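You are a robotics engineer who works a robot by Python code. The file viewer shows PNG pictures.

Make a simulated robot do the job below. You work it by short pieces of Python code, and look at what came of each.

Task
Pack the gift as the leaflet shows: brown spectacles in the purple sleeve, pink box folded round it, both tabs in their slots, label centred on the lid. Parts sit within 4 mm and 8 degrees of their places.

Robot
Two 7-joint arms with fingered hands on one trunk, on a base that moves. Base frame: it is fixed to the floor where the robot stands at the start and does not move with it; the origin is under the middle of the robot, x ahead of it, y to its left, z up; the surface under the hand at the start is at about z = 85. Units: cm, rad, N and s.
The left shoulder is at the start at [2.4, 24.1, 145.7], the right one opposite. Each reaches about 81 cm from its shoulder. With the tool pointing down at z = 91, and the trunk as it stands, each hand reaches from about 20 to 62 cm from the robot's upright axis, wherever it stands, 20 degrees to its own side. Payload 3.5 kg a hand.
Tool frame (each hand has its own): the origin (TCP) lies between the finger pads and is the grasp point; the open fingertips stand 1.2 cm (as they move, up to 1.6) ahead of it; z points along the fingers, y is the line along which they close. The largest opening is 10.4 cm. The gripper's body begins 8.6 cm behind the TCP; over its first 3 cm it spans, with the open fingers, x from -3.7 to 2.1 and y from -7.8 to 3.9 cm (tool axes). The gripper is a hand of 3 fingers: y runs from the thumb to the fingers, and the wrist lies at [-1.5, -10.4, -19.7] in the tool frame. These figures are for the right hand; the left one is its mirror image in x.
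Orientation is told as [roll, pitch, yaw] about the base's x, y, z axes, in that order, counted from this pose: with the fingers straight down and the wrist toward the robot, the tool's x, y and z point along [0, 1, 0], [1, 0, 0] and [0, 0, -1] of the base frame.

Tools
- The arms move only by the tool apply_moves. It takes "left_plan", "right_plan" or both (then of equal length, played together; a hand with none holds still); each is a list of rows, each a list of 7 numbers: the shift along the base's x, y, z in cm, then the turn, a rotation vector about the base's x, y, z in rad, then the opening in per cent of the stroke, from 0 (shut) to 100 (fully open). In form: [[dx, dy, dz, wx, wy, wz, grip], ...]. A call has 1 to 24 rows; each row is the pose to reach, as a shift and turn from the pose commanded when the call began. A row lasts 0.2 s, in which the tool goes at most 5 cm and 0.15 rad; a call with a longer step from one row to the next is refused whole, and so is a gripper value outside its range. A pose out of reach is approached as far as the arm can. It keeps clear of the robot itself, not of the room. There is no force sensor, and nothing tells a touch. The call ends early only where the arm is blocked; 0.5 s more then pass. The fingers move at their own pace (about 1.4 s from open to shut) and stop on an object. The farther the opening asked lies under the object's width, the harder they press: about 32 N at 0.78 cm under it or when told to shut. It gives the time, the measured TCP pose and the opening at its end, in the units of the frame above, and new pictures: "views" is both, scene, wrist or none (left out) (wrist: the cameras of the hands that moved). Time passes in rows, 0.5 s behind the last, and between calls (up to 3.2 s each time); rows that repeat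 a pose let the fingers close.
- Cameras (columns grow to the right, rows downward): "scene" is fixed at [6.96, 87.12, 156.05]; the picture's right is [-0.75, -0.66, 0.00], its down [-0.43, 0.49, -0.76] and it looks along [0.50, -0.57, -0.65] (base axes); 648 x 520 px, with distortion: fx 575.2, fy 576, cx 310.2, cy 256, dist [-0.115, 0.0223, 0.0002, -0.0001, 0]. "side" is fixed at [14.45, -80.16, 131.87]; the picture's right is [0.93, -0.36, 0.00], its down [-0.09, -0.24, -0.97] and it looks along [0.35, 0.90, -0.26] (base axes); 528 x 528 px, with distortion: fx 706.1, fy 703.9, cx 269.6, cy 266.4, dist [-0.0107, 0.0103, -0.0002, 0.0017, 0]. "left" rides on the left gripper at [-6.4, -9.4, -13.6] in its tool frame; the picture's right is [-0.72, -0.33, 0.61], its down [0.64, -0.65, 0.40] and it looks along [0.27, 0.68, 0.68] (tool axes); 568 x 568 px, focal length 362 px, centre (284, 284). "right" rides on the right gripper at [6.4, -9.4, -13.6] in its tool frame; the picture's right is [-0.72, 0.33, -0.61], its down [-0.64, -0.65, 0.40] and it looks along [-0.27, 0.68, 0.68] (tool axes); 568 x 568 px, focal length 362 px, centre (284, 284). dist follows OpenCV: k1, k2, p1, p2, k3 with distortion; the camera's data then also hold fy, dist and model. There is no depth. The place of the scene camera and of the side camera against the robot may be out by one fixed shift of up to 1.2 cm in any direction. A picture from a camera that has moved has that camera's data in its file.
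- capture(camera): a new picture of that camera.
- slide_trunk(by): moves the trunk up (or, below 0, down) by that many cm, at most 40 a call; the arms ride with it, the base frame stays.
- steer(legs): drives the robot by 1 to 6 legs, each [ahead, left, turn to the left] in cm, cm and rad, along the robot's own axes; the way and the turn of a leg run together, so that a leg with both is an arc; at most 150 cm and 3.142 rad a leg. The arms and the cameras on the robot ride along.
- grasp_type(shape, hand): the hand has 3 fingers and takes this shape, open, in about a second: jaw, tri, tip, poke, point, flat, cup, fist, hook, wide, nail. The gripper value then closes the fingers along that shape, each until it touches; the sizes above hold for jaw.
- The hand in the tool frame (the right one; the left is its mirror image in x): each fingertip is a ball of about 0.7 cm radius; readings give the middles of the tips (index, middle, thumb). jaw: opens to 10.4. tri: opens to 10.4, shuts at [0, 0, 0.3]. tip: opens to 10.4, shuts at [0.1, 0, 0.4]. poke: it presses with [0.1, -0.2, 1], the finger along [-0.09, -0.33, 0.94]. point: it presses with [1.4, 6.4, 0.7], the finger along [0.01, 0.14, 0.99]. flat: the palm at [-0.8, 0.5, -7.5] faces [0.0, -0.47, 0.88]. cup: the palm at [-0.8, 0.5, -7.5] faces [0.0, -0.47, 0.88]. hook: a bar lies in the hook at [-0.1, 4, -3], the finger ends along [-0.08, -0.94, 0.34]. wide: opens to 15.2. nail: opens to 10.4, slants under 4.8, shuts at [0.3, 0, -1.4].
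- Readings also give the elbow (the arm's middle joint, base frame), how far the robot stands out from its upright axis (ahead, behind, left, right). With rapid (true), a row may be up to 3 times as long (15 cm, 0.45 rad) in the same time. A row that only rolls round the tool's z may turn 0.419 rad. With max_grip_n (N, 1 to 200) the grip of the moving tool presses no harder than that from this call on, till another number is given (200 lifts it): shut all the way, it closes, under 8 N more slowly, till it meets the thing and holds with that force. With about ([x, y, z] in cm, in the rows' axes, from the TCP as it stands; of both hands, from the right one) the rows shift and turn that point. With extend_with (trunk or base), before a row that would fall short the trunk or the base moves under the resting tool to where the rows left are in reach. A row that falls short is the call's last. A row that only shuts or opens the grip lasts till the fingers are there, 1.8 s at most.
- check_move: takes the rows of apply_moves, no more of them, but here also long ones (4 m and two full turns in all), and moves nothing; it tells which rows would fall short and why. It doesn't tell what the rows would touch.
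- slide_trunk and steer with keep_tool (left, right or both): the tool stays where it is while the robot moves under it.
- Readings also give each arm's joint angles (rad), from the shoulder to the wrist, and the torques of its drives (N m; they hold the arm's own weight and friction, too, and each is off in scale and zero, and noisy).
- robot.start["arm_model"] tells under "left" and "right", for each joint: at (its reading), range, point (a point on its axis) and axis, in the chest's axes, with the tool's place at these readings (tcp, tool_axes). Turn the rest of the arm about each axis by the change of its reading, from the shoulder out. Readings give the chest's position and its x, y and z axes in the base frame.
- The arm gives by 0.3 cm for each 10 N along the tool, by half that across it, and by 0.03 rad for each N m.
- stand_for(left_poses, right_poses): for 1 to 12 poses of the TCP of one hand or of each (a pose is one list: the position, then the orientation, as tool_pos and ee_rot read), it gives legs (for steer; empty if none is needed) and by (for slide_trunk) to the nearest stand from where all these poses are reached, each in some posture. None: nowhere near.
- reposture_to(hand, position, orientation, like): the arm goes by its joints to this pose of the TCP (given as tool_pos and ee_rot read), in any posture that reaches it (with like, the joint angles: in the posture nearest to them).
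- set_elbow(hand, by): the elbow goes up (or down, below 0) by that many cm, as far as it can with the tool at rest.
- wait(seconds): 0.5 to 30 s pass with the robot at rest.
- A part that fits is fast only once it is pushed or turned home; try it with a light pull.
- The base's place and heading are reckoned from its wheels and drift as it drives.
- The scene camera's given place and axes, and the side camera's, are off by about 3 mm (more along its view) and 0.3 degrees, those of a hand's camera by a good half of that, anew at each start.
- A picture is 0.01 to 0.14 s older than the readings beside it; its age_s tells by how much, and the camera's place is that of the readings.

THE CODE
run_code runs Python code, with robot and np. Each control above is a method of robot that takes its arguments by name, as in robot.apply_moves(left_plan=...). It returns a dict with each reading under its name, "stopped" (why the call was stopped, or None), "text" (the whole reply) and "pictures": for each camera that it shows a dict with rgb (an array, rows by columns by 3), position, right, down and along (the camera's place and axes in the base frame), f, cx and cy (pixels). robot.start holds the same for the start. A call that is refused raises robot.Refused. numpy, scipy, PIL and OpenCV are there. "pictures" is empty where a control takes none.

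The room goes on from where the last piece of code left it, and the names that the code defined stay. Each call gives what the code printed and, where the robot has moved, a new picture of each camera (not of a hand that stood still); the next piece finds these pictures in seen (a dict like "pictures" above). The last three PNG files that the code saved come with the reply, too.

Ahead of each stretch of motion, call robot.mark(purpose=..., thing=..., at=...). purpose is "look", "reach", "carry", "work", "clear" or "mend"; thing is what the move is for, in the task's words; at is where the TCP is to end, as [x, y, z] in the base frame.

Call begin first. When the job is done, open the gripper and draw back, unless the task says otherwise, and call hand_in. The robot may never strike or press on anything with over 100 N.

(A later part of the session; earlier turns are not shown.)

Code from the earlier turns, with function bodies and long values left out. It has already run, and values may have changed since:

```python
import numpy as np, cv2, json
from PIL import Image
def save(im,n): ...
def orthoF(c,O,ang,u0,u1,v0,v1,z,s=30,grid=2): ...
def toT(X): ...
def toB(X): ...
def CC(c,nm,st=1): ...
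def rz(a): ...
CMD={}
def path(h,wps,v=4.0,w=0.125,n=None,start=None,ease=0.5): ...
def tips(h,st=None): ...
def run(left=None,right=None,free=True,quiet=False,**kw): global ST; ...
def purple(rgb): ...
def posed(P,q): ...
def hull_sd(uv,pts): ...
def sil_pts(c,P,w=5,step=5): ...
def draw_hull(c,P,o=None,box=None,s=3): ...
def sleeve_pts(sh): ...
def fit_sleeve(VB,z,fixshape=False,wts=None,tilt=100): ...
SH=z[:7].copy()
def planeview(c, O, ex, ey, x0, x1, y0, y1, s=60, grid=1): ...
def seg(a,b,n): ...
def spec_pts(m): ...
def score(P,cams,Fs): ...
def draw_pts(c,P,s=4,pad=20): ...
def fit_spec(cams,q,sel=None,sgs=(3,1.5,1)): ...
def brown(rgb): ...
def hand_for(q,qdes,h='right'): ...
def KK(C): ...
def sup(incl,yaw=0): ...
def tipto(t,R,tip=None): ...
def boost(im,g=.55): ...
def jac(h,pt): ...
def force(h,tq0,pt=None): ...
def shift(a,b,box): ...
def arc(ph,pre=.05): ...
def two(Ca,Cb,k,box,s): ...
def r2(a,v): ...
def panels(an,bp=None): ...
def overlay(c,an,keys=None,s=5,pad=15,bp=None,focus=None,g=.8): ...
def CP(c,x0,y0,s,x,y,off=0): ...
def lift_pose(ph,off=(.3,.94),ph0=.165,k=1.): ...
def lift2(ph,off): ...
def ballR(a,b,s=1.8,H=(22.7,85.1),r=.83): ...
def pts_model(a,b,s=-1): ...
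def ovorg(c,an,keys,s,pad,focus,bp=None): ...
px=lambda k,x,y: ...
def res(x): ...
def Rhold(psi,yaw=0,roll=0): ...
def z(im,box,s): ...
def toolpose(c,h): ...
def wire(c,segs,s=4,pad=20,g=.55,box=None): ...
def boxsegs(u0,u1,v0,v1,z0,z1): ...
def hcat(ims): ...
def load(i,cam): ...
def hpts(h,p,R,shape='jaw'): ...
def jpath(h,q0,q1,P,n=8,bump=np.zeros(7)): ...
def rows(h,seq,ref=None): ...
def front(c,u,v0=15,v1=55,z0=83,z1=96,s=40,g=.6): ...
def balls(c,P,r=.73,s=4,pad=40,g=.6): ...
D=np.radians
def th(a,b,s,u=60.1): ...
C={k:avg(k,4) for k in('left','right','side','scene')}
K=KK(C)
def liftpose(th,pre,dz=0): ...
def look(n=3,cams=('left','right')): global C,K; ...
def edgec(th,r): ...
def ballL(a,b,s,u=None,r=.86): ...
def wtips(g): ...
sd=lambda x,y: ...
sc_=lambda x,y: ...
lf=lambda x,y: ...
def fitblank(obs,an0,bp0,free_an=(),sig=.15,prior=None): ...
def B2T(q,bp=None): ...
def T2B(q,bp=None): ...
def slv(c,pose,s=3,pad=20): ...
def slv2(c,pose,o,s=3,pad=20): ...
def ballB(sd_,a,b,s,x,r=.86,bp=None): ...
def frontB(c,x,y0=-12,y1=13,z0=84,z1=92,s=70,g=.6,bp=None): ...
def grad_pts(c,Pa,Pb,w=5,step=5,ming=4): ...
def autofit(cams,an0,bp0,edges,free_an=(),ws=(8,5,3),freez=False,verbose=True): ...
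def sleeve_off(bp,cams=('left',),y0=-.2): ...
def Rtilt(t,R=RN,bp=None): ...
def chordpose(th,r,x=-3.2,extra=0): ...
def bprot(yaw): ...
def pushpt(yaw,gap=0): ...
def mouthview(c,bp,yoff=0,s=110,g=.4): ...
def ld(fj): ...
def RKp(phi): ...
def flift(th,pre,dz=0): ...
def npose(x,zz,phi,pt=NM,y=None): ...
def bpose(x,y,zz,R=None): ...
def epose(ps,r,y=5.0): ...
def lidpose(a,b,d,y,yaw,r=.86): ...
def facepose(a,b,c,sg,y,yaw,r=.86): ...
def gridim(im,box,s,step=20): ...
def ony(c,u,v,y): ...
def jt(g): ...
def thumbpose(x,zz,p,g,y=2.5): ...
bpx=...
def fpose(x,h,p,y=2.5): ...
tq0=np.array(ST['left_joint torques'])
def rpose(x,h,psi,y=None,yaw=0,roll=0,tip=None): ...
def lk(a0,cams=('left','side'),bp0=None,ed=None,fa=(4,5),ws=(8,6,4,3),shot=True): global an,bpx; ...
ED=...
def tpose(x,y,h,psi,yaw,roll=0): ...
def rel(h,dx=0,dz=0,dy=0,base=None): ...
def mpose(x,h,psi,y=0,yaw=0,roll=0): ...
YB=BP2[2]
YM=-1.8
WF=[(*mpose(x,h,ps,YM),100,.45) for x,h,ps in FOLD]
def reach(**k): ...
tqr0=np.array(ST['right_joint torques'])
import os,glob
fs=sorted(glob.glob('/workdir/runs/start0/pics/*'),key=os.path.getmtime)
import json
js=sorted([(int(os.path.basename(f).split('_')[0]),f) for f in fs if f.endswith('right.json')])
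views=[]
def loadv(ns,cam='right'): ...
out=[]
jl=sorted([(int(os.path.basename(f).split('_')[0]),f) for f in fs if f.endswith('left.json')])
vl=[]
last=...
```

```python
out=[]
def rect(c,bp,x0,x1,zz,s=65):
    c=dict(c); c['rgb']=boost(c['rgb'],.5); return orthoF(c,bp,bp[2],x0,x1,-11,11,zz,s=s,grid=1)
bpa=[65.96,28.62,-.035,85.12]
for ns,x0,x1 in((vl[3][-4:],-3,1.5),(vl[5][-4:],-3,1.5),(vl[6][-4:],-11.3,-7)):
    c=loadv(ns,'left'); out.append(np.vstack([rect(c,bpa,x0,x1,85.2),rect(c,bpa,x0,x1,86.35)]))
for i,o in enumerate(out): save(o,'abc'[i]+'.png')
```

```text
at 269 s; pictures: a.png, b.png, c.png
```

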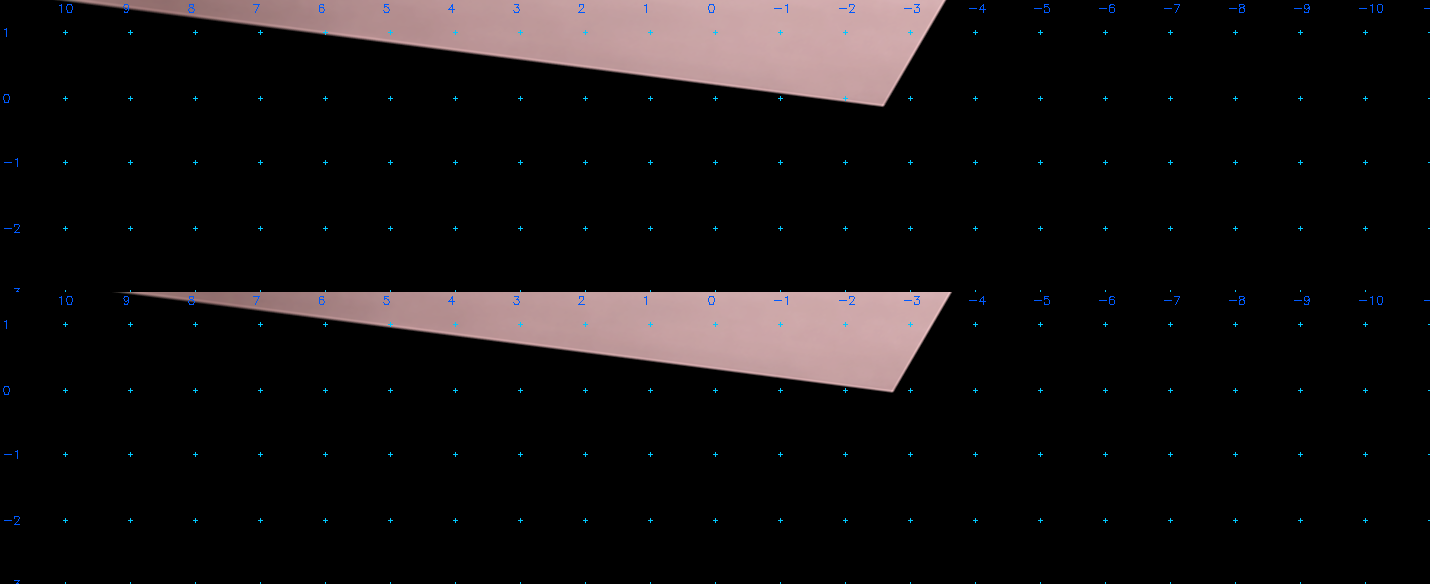

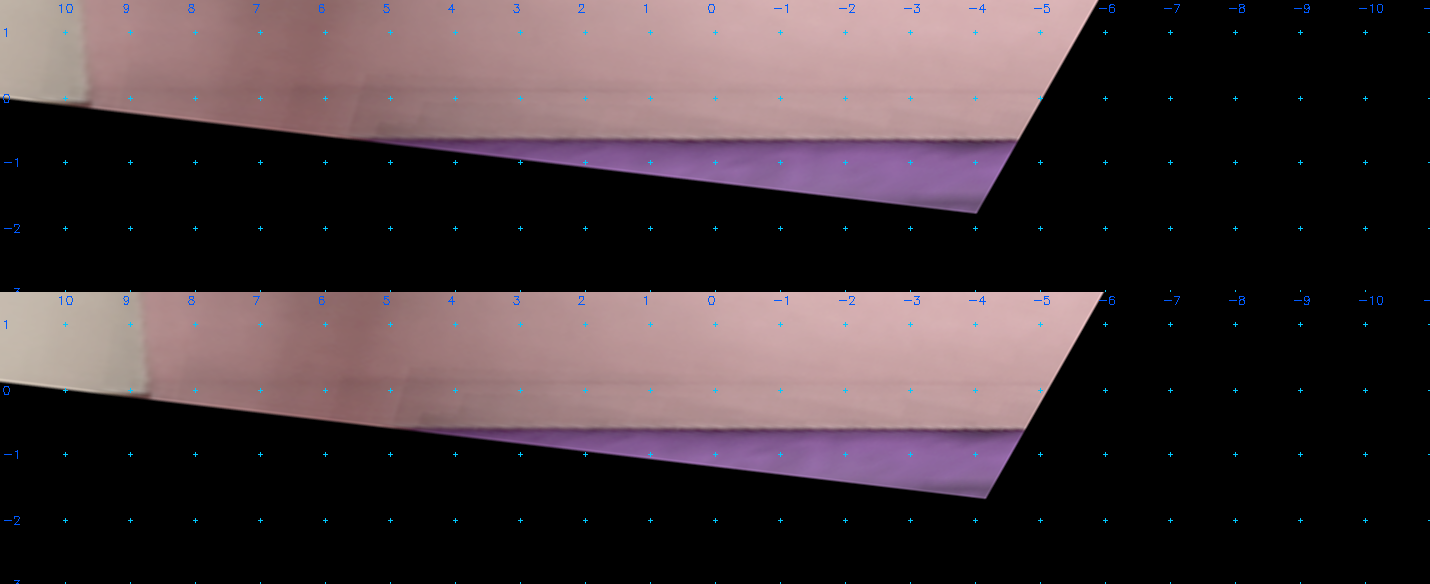

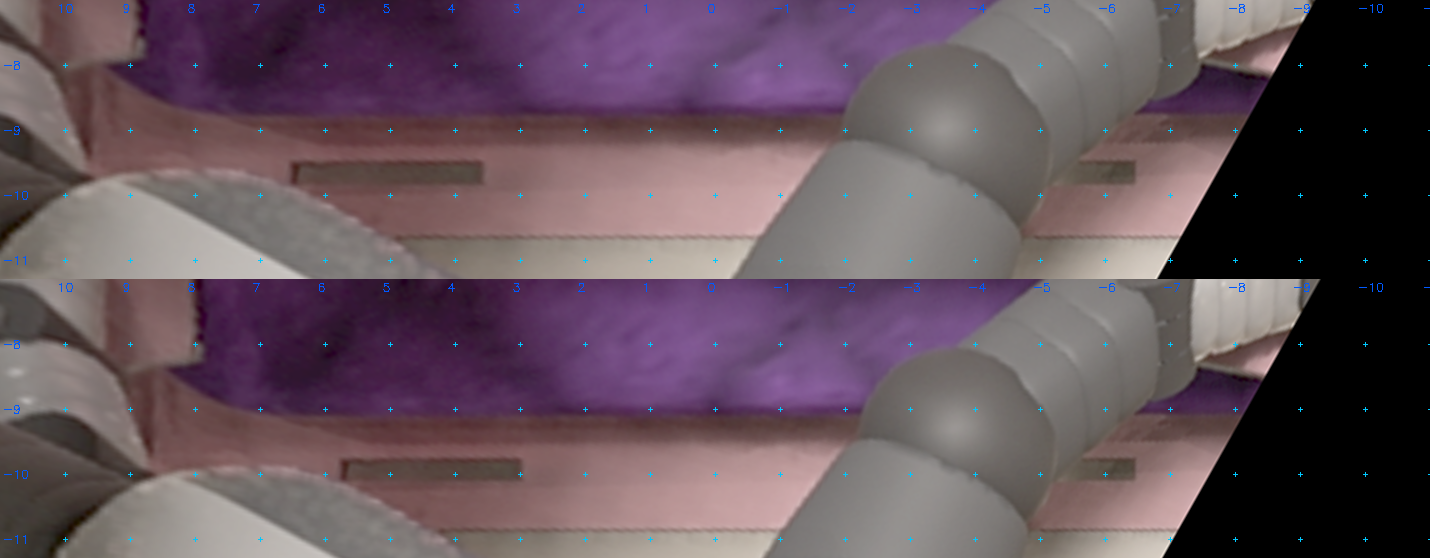

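```python
PR=path('right',WF[:4],ease=.2); print(len(PR))
if reach(right=PR):
    robot.mark(purpose='work',thing='fold front panel of the pink box down',at=toB(WF[3][0]).tolist())
    run(right=PR,free=False)
lk((93,87,58),cams=('left','side','right'),ws=(10,6,4,3),ed=ED,fa=(4,5,6))
print('F',force('left',tq0,tips('left').mean(0))@rz(YB),force('right',tqr0,tips('right')[[0,2]].mean(0))@rz(YB))
c=K['right']; save(cv2.resize(boost(c['rgb'],.5),None,fx=2.6,fy=2.6,interpolation=cv2.INTER_CUBIC)[520:,150:950],'c.png')
```

```text
8
right tcp [53.15 27.14 86.74] rpy [-0.875 -0.002  1.544] err [-0.03  0.   -0.09] [ 0.002 -0.002  0.005] w 9.65 tip
   tips [[53.5, 32.88, 86.44], [50.16, 26.81, 90.48], [52.96, 21.12, 86.63]] tool [[0.12, 5.74, 0.35], [-0.96, -0.4, -4.69], [0.1, -6.02, 0.04]]
   q [0.97, 0.545, -2.089, 2.19, -0.525, -1.127, 0.485] tq [7.2, 1.16, 3.52, 2.58, -0.35, -0.42, 0.08] elbow [ 47.  -8. 109.]
t 271.4 chest [ 24.9  29.5 127.5] stopped None
L [[0.55, 1.56, 1.92], [0.65, 3.27, 1.87], [-0.76, 2.2, 3.77]] R [[-11.32, 4.02, 1.34], [-14.46, -2.15, 5.38], [-11.48, -7.75, 1.53]]
bp [64.653 28.515 -0.031 85.12 ] an [ 82.  103.   89.   92.   93.8  85.7  48. ] n 489 med 0.81
F [ -0.349  -1.612 -24.   ] [ 1.354 -1.658 -2.5  ]
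at 277 s; pictures: scene, right, side, a.png, b.png, c.png
```

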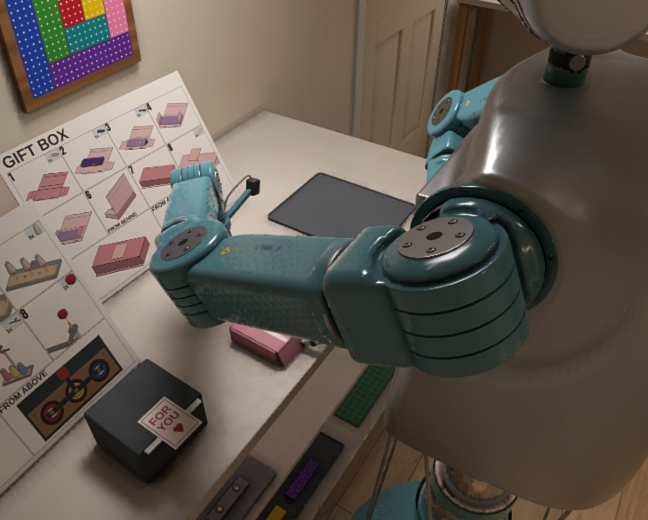

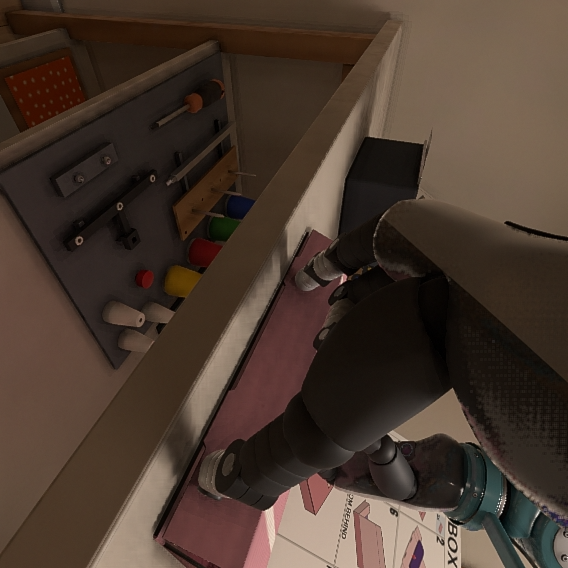

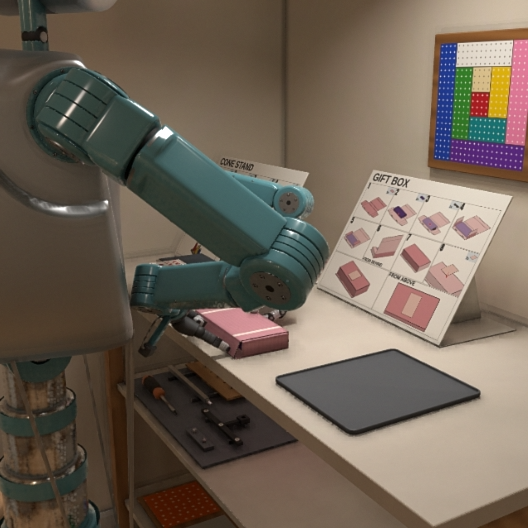

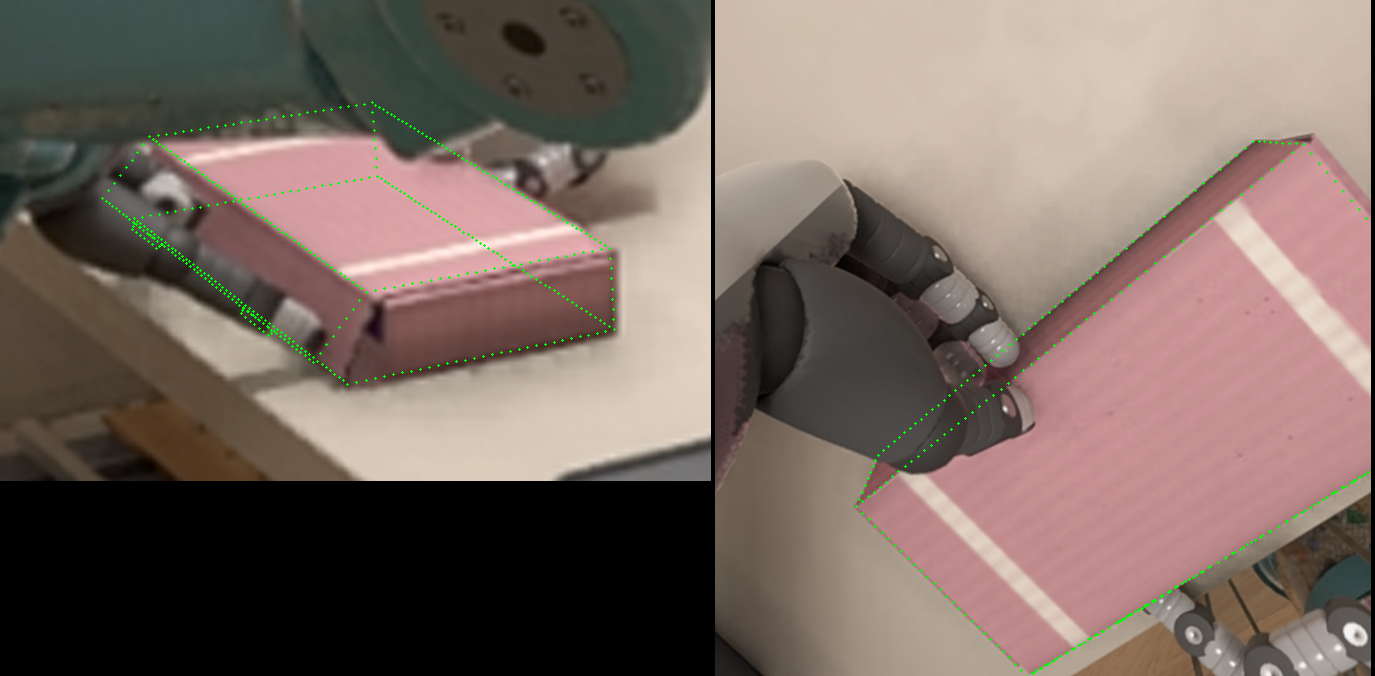

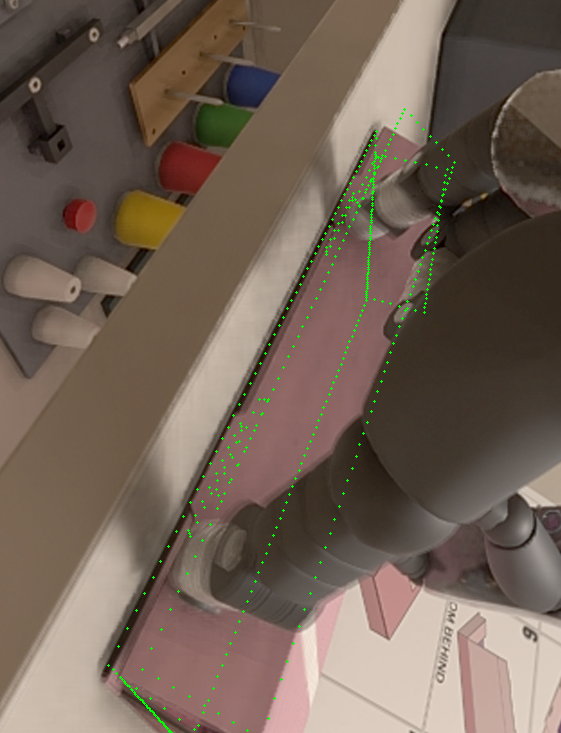

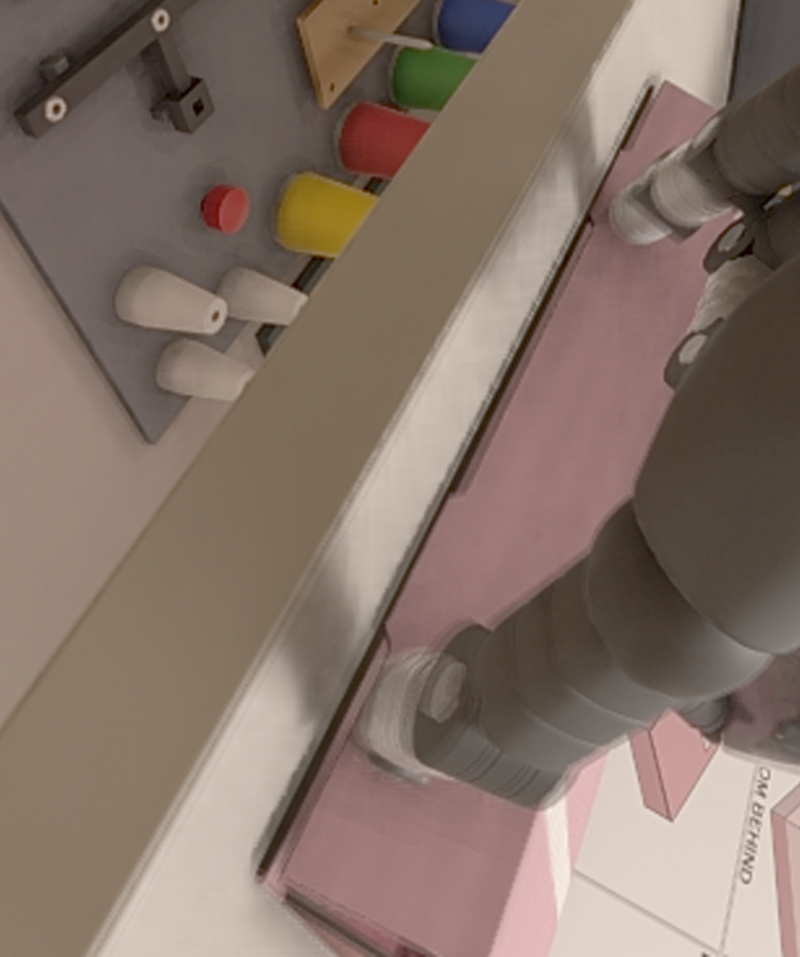

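```python
look(1,['right','side','scene'])
c=K['right']
save(hcat([z(c['rgb'],(150,380,250,560),5),z(c['rgb'],(265,220,325,305),10)]),'a.png')
save(hcat([z(K['side']['rgb'],(205,325,265,365),14),z(K['scene']['rgb'],(265,335,320,375),14)]),'b.png')
an,bpx=autofit(['right','side'],D([82,103,89,92,93.8,86,70]),[64.65,28.5,-.031,85.12],[('base',0),('base',3),('front',0),('front',1),('front',2),('lid',0),('lid',1),('back',0)],(6,),ws=(5,4,3))
```

```text
bp [64.378 28.114 -0.043 85.12 ] an [ 82.  103.   89.   92.   93.8  86.   70.2] n 221 med 1.11
at 279 s; pictures: a.png, b.png
```

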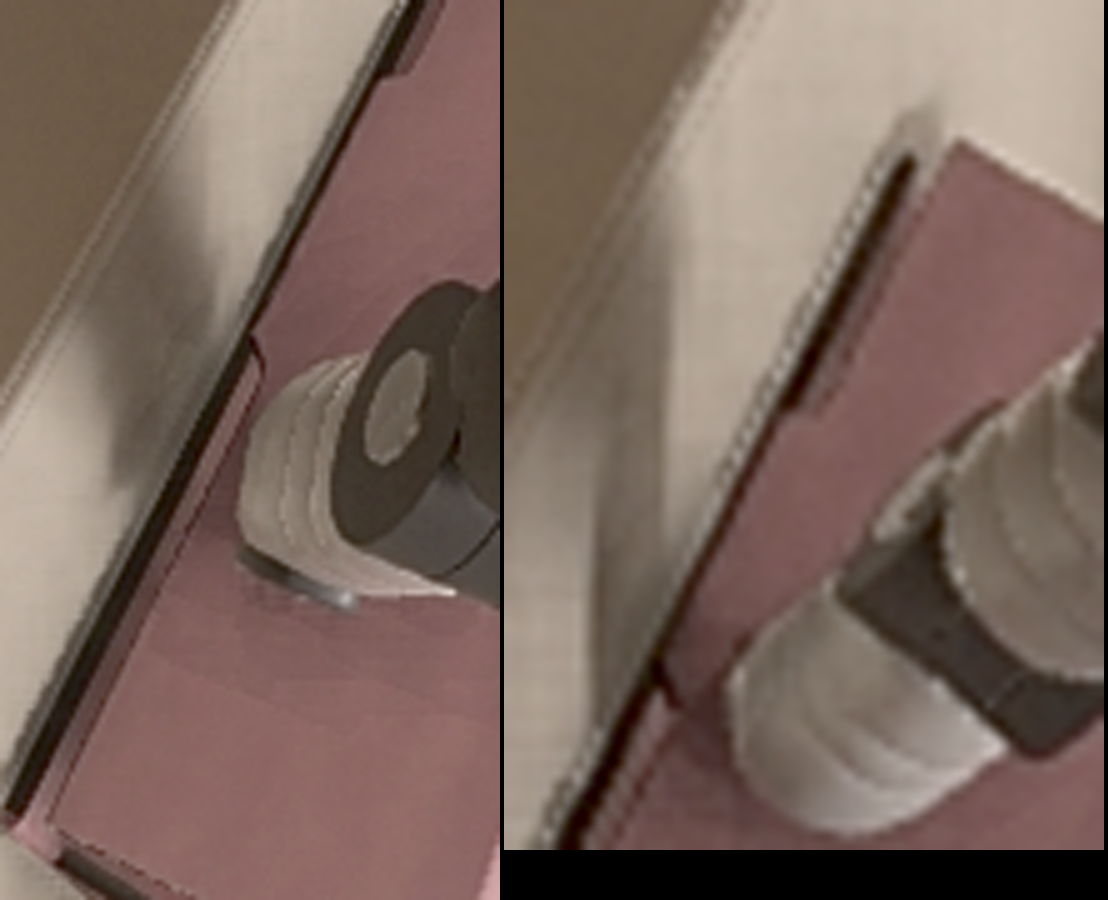

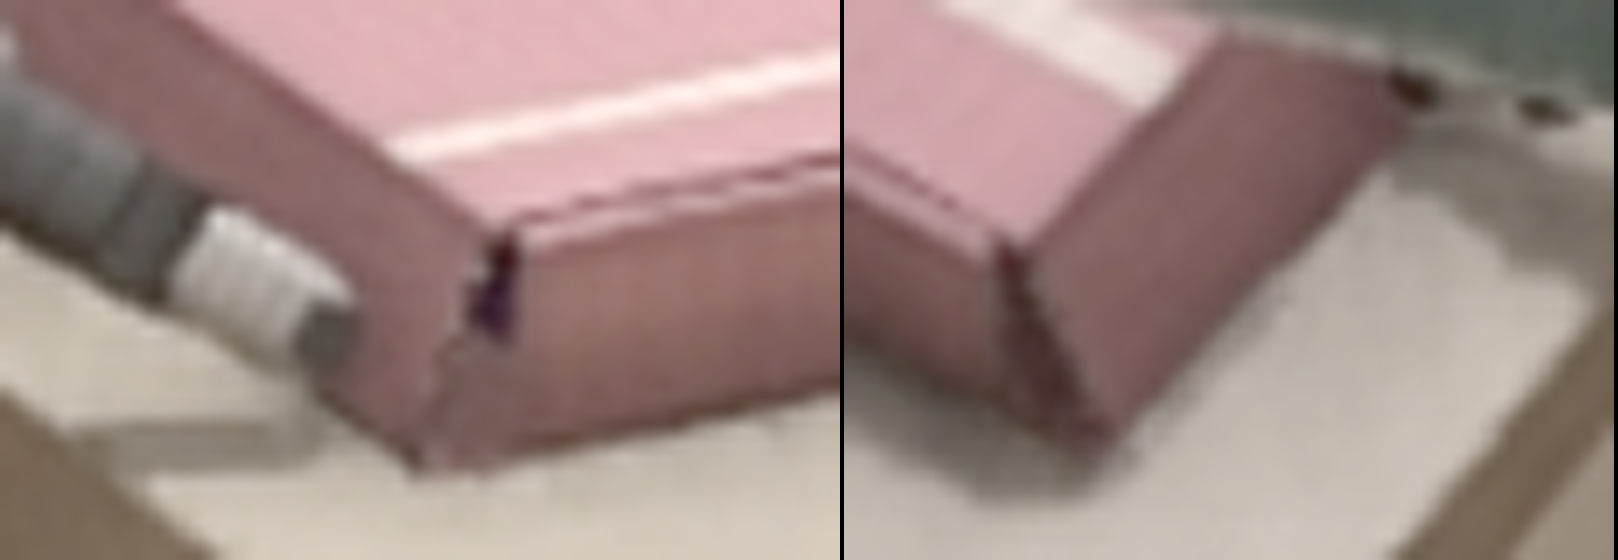

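```python
PL=path('left',[(*rel('left',-.1,.5),8)],n=2,ease=0)
WF2=[(*mpose(-11.3,1.85,40,YM),100,.25),(*mpose(-10.8,2.0,39,YM),100,.25),(*mpose(-10.3,1.85,38,YM),100,.25)]
hold=(CMD['right'][0],CMD['right'][1],100)
PR=[hold]+path('right',WF2,ease=0); print(len(PR))
if reach(right=PR):
    robot.mark(purpose='work',thing='tabs of the pink box into their slots',at=toB(WF2[-1][0]).tolist())
    run(left=PL,right=PR,free=False)
look(1,['left','right','side','scene'])
print('L',(T2B(tips('left'))-[0,0,85.1]).round(2).tolist(),'R',(T2B(tips('right'))-[0,0,85.1]).round(2).tolist())
print('F',force('left',tq0,tips('left').mean(0))@rz(YB),force('right',tqr0,tips('right')[[0,2]].mean(0))@rz(YB))
def frontlook():
    c=K['right']
    save(hcat([z(c['rgb'],(140,370,260,568),5),z(c['rgb'],(255,215,335,315),10)]),'a.png')
    save(hcat([z(K['side']['rgb'],(205,310,300,365),10),z(K['scene']['rgb'],(225,320,320,375),9)]),'b.png')
frontlook()
```

```text
7
left tcp [65.14 30.74 88.29] rpy [-0.011  0.869 -0.043] err [ 0.67 -0.19  0.31] [-0.007 -0.003 -0.003] w 0.78 jaw
   tips [[65.45, 30.13, 87.19], [65.66, 31.86, 86.99], [64.24, 30.75, 88.83]] tool [[-0.59, 1.06, 0.46], [1.15, 1.3, 0.46], [-0.03, -0.99, 0.34]]
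   q [1.206, 0.044, -1.435, 0.935, 1.321, -1.541, 0.85] tq [6.89, -1.45, 0.22, 1.37, 0.63, -1.51, -0.13] elbow [ 54.  52. 115.]
right tcp [53.97 27.24 86.91] rpy [-0.902 -0.008  1.552] err [-0.27  0.14 -0.14] [0.008 0.005 0.013] w 8.95 tip
   tips [[54.27, 32.2, 86.6], [50.87, 26.87, 90.57], [54.02, 21.17, 86.78]] tool [[0.15, 4.96, 0.38], [-0.96, -0.4, -4.69], [-0.04, -6.07, 0.18]]
   q [0.97, 0.55, -2.087, 2.175, -0.555, -1.108, 0.483] tq [9.97, 1.46, 6.32, 1.46, -0.95, -1.43, 0.04] elbow [ 47.  -8. 109.]
t 283.4 chest [ 24.9  29.5 127.7] stopped None
L [[0.71, 1.66, 2.09], [0.87, 3.39, 1.89], [-0.52, 2.23, 3.73]] R [[-10.53, 3.36, 1.5], [-13.75, -2.07, 5.47], [-10.42, -7.67, 1.68]]
F [-10.884   2.453 -11.   ] [ 7.347 -1.366 -1.3  ]
at 285 s; pictures: scene, right, side, a.png, b.png
```

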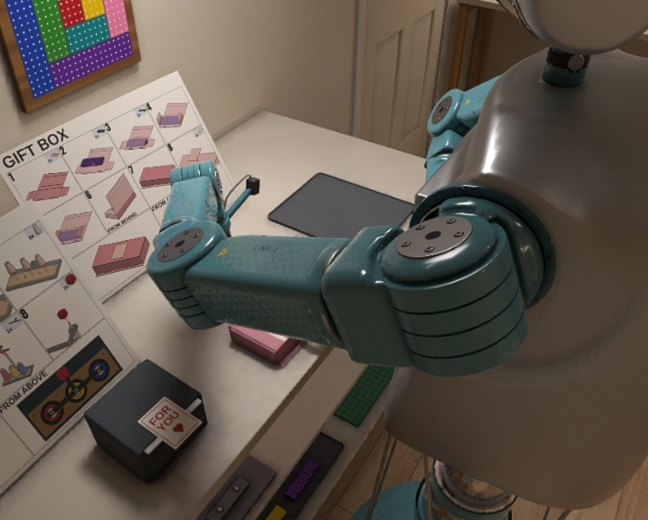

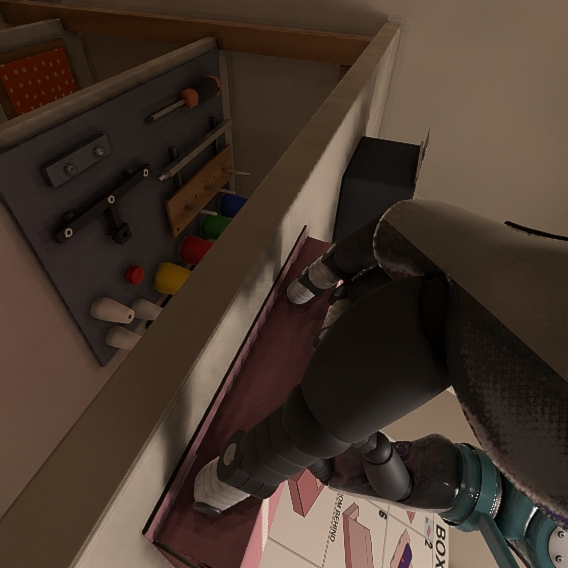

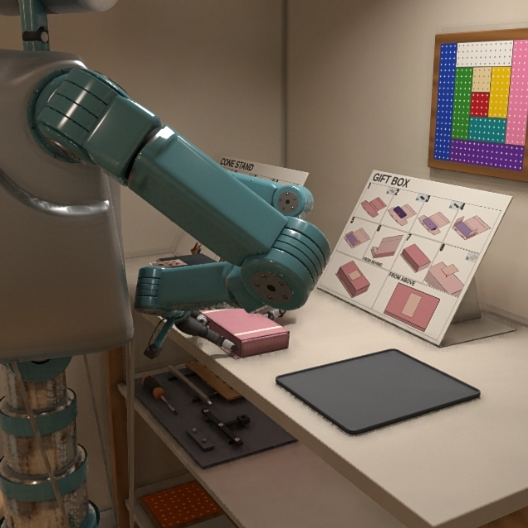

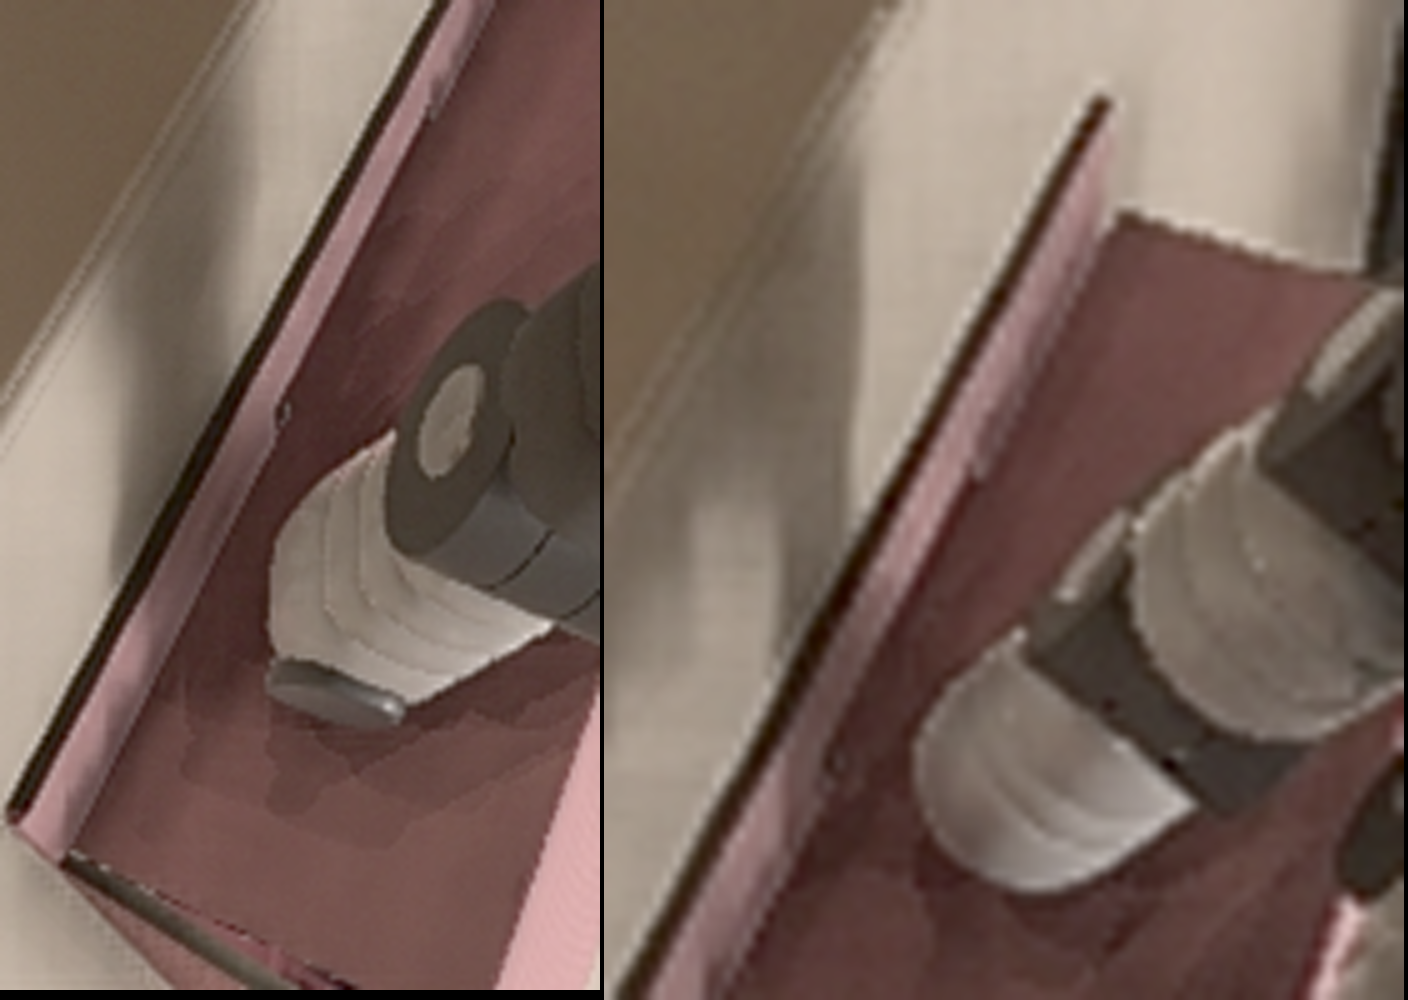

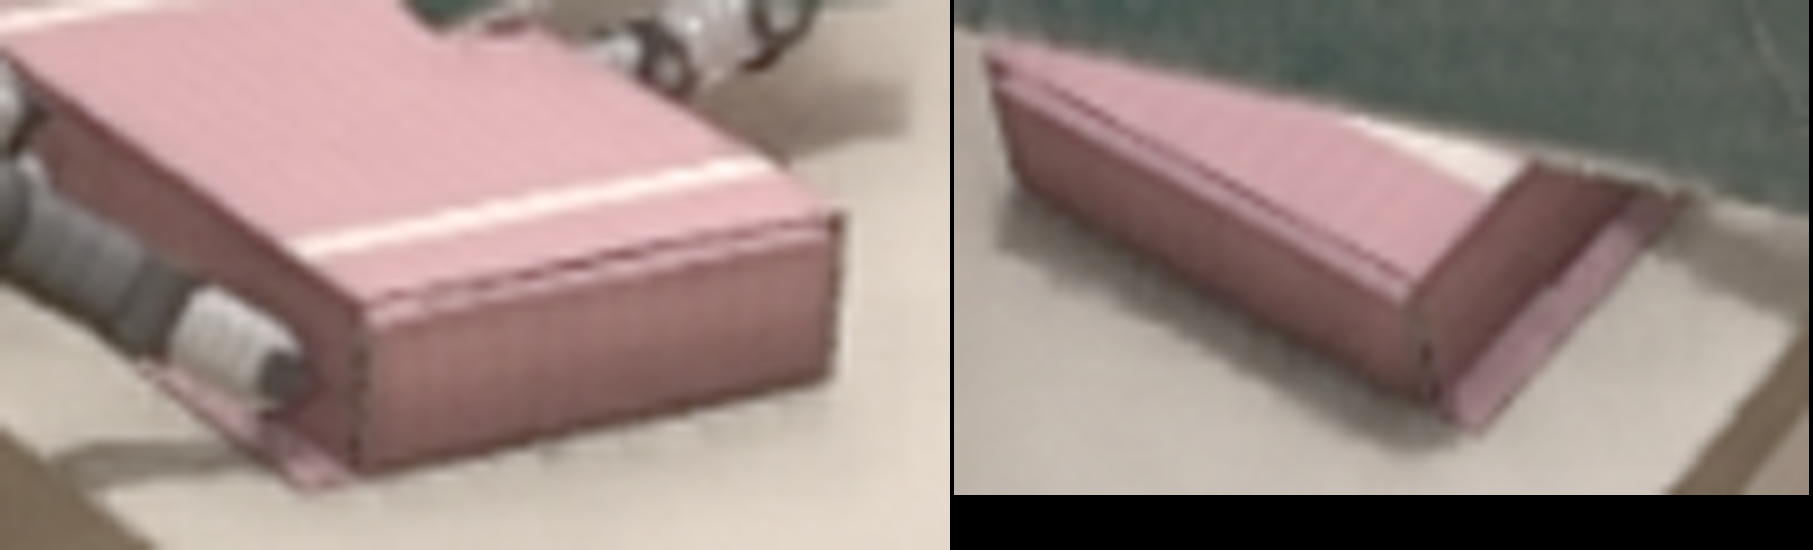

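```python
K0=dict(K)
PR=path('right',[(*mpose(-10.33,1.2,38,YM),100)],n=3,ease=0)
robot.mark(purpose='work',thing='press the tabs of the pink box home',at=toB(PR[-1][0]).tolist())
run(right=PR,free=False)
look(1,['left','right','side','scene'])
print('L',(T2B(tips('left'))-[0,0,85.1]).round(2).tolist(),'R',(T2B(tips('right'))-[0,0,85.1]).round(2).tolist())
print('F',force('left',tq0,tips('left').mean(0))@rz(YB),force('right',tqr0,tips('right')[[0,2]].mean(0))@rz(YB))
save(np.vstack([frontB(k['right'],-9.6,y0=-10.5,y1=10.5,z0=84.4,z1=89,s=85,g=.45) for k in(K0,K)]),'a.png')
save(hcat([z(k['right']['rgb'],(170,375,245,475),10) for k in(K0,K)]),'b.png')
save(hcat([z(k['side']['rgb'],(215,315,300,365),10) for k in(K0,K)]),'c.png')
```

```text
right tcp [53.79 27.33 86.37] rpy [-0.906 -0.016  1.56 ] err [-0.41  0.22 -0.03] [0.016 0.001 0.021] w 9.16 tip
   tips [[54.2, 32.36, 86.28], [50.68, 26.9, 90.01], [53.89, 21.26, 86.19]] tool [[-0.09, 5.03, 0.39], [-0.96, -0.4, -4.69], [-0.04, -6.07, 0.18]]
   q [0.976, 0.543, -2.108, 2.157, -0.579, -1.1, 0.515] tq [10.86, 2.86, 6.57, -0.02, -0.68, -1.59, 0.07] elbow [ 47.  -8. 110.]
t 286.5 chest [ 24.9  29.5 127.8] stopped None
L [[0.77, 1.75, 1.92], [0.76, 3.42, 2.04], [-0.64, 2.33, 3.72]] R [[-10.59, 3.52, 1.18], [-13.94, -2.04, 4.91], [-10.55, -7.58, 1.09]]
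F [-12.674   2.096  -6.7  ] [10.739 -1.057 -4.4  ]
at 288 s; pictures: scene, right, side, a.png, b.png, c.png
```

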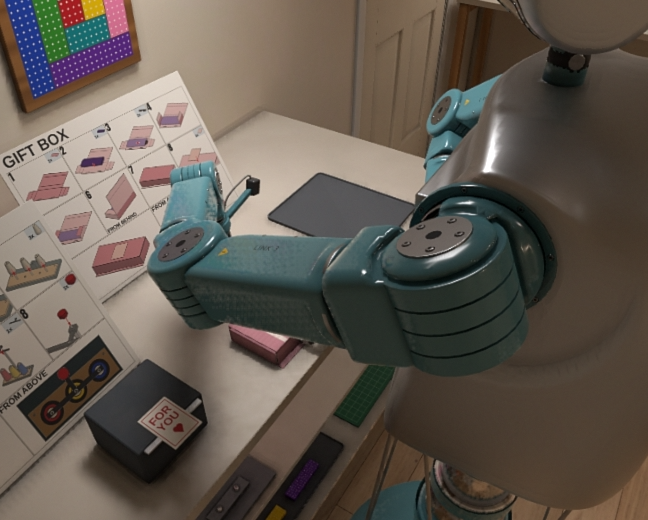

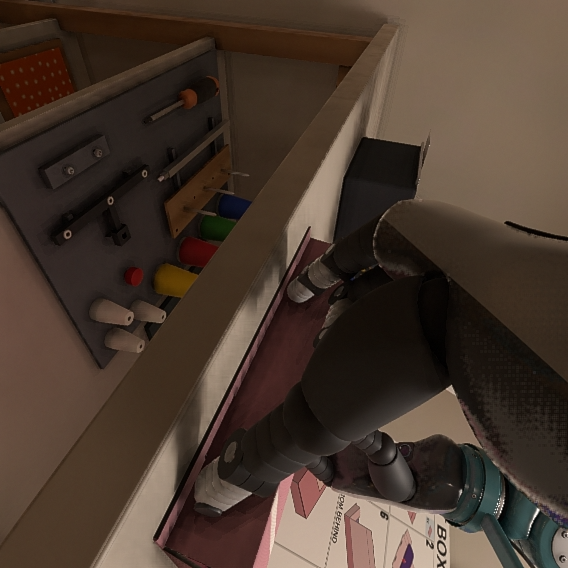

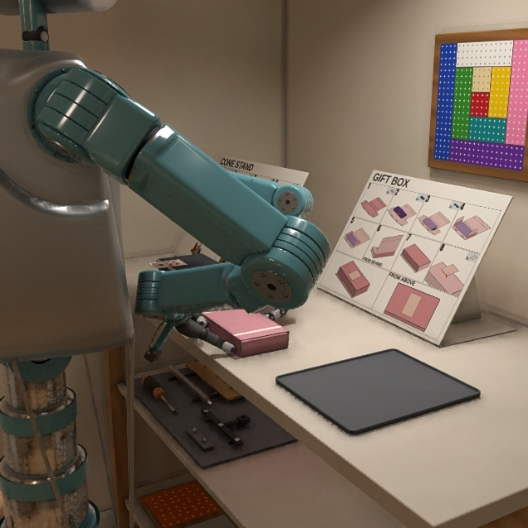

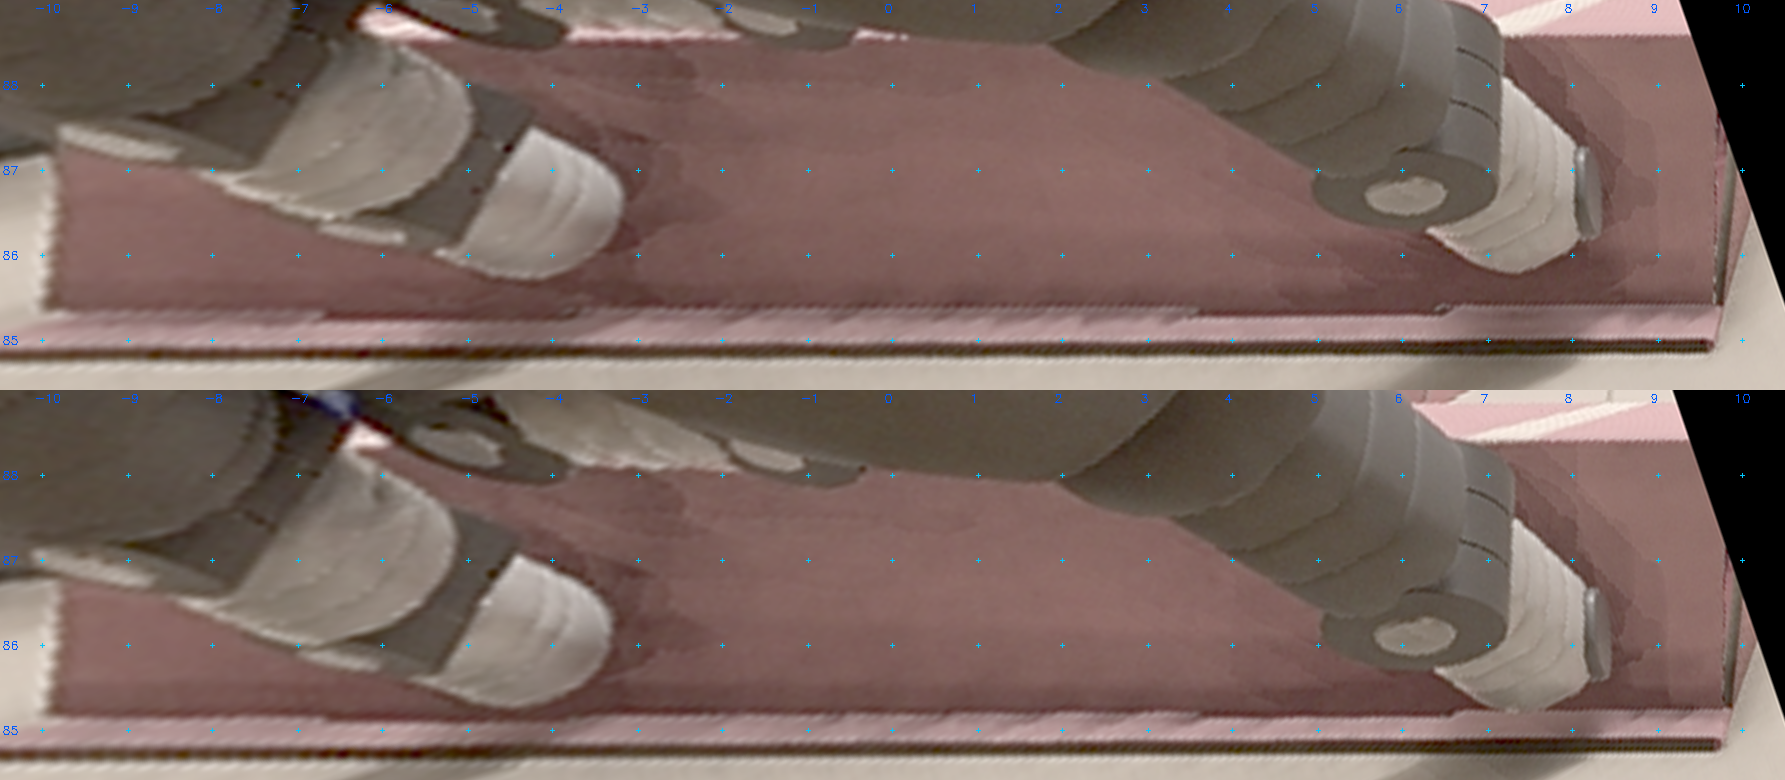

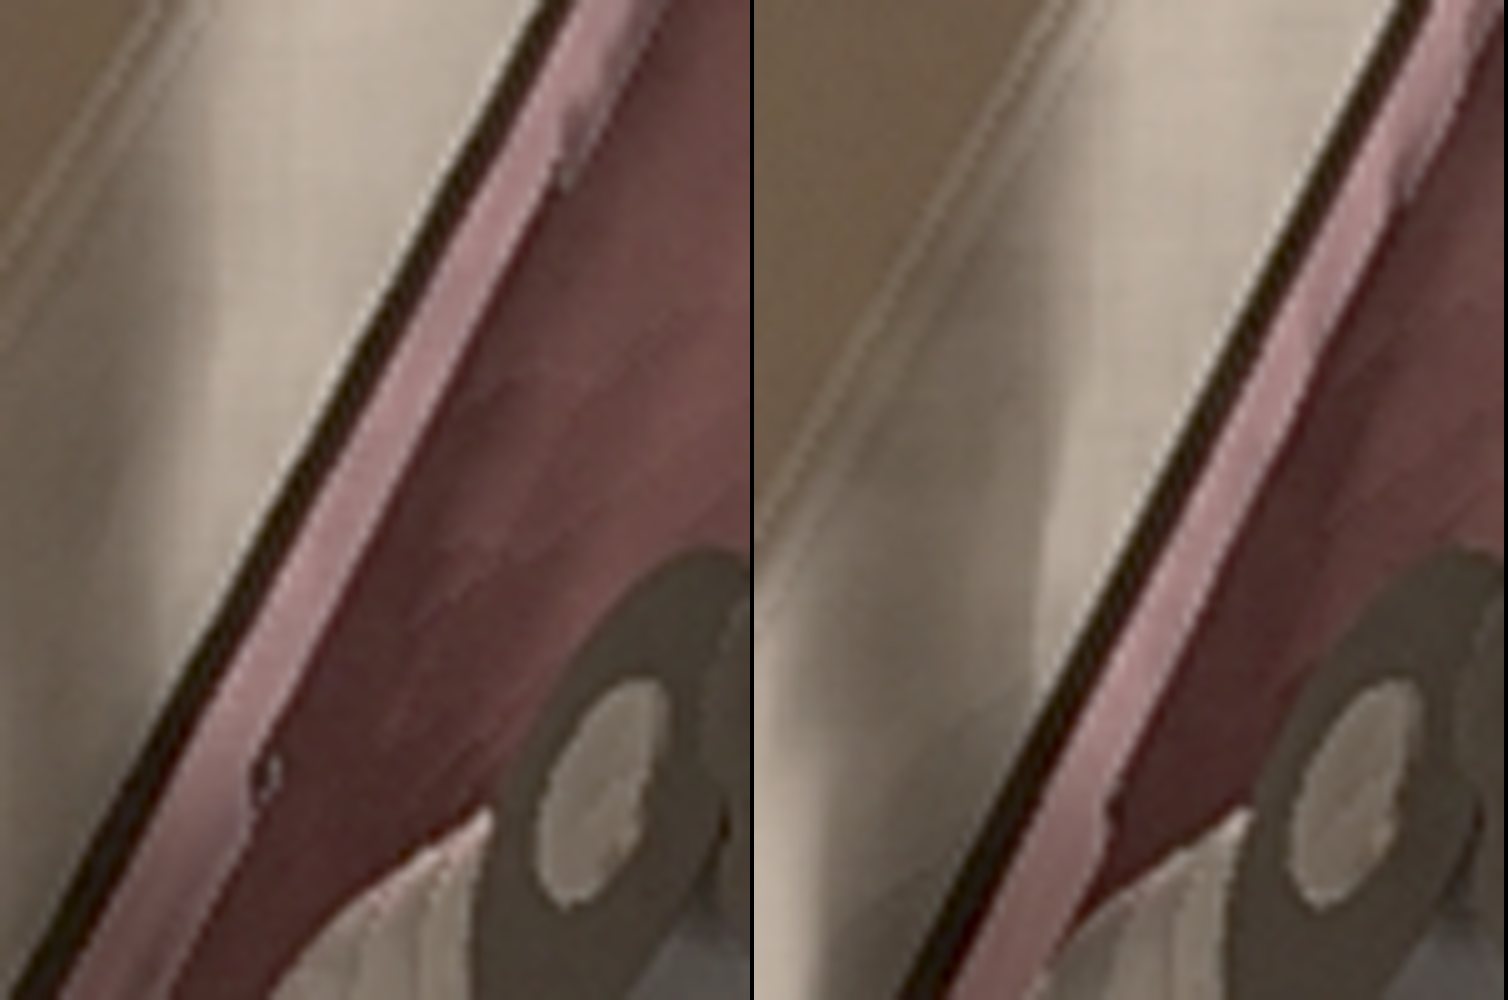

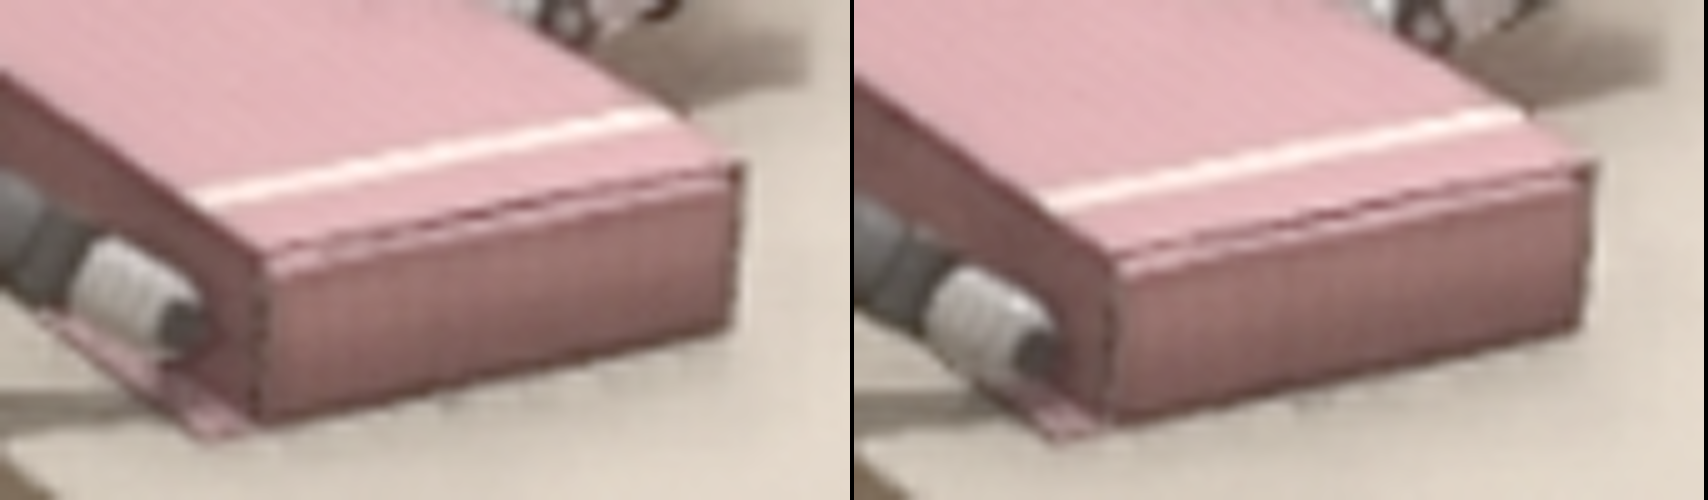

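```python
WR=[(*mpose(-11.0,1.15,39,YM),100,.25),(*mpose(-11.9,2.0,43,YM),100,.7),(*mpose(-12.2,4.3,48,YM),100,1.)]
PR=path('right',WR,ease=.2); print(len(PR))
PL=path('left',[(*rel('left',.2,-.1),8)],n=3,ease=0)
if reach(right=PR):
    robot.mark(purpose='clear',thing='front panel of the pink box',at=toB(WR[-1][0]).tolist())
    run(left=PL,right=PR,free=['right'])
look(3,['left','right','side','scene'])
print('L',(T2B(tips('left'))-[0,0,85.1]).round(2).tolist(),'R',(T2B(tips('right'))-[0,0,85.1]).round(2).tolist())
print('F',force('left',tq0,tips('left').mean(0))@rz(YB))
save(frontB(K['right'],-9.75,y0=-10.5,y1=10.5,z0=84.2,z1=89,s=85,g=.45),'a.png')
save(hcat([z(K['side']['rgb'],(205,300,300,365),10),z(K['scene']['rgb'],(225,320,320,375),9)]),'b.png')
```

```text
8
left tcp [65.02 30.77 88.07] rpy [-0.01   0.881 -0.04 ] err [ 0.35 -0.15  0.19] [-0.006  0.009 -0.   ] w 0.86 jaw
   tips [[65.4, 30.15, 87.01], [65.46, 31.84, 87.04], [63.79, 30.76, 88.94]] tool [[-0.6, 1.08, 0.37], [1.09, 1.05, 0.34], [-0.05, -1.45, 0.39]]
   q [1.203, 0.031, -1.435, 0.906, 1.323, -1.541, 0.834] tq [10.18, -0.33, 0.96, 0.9, -0.78, 0.55, -0.01] elbow [ 55.  51. 115.]
right tcp [52.33 27.37 89.36] rpy [-0.737  0.003  1.539] err [-0.02  0.2  -0.16] [-0.003 -0.004  0.   ] w 10.42 tip
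   tips [[52.67, 33.14, 89.26], [49.88, 27.06, 93.48], [52.25, 21.34, 89.34]] tool [[-0.06, 5.78, 0.17], [-0.96, -0.4, -4.69], [-0.06, -6.03, 0.1]]
   q [1.059, 0.562, -2.042, 2.316, -0.281, -1.136, 0.452] tq [7.73, 0.91, 4.1, 4.46, -0.57, 0.12, 0.09] elbow [ 48.  -9. 111.]
t 293.0 chest [ 24.9  29.6 127.8] stopped None
L [[0.67, 1.67, 1.91], [0.67, 3.36, 1.94], [-0.96, 2.23, 3.84]] R [[-12.15, 4.25, 4.16], [-14.75, -1.92, 8.38], [-12.2, -7.56, 4.24]]
F [ -0.903   0.071 -13.2  ]
at 293 s; pictures: scene, right, side, a.png, b.png
```

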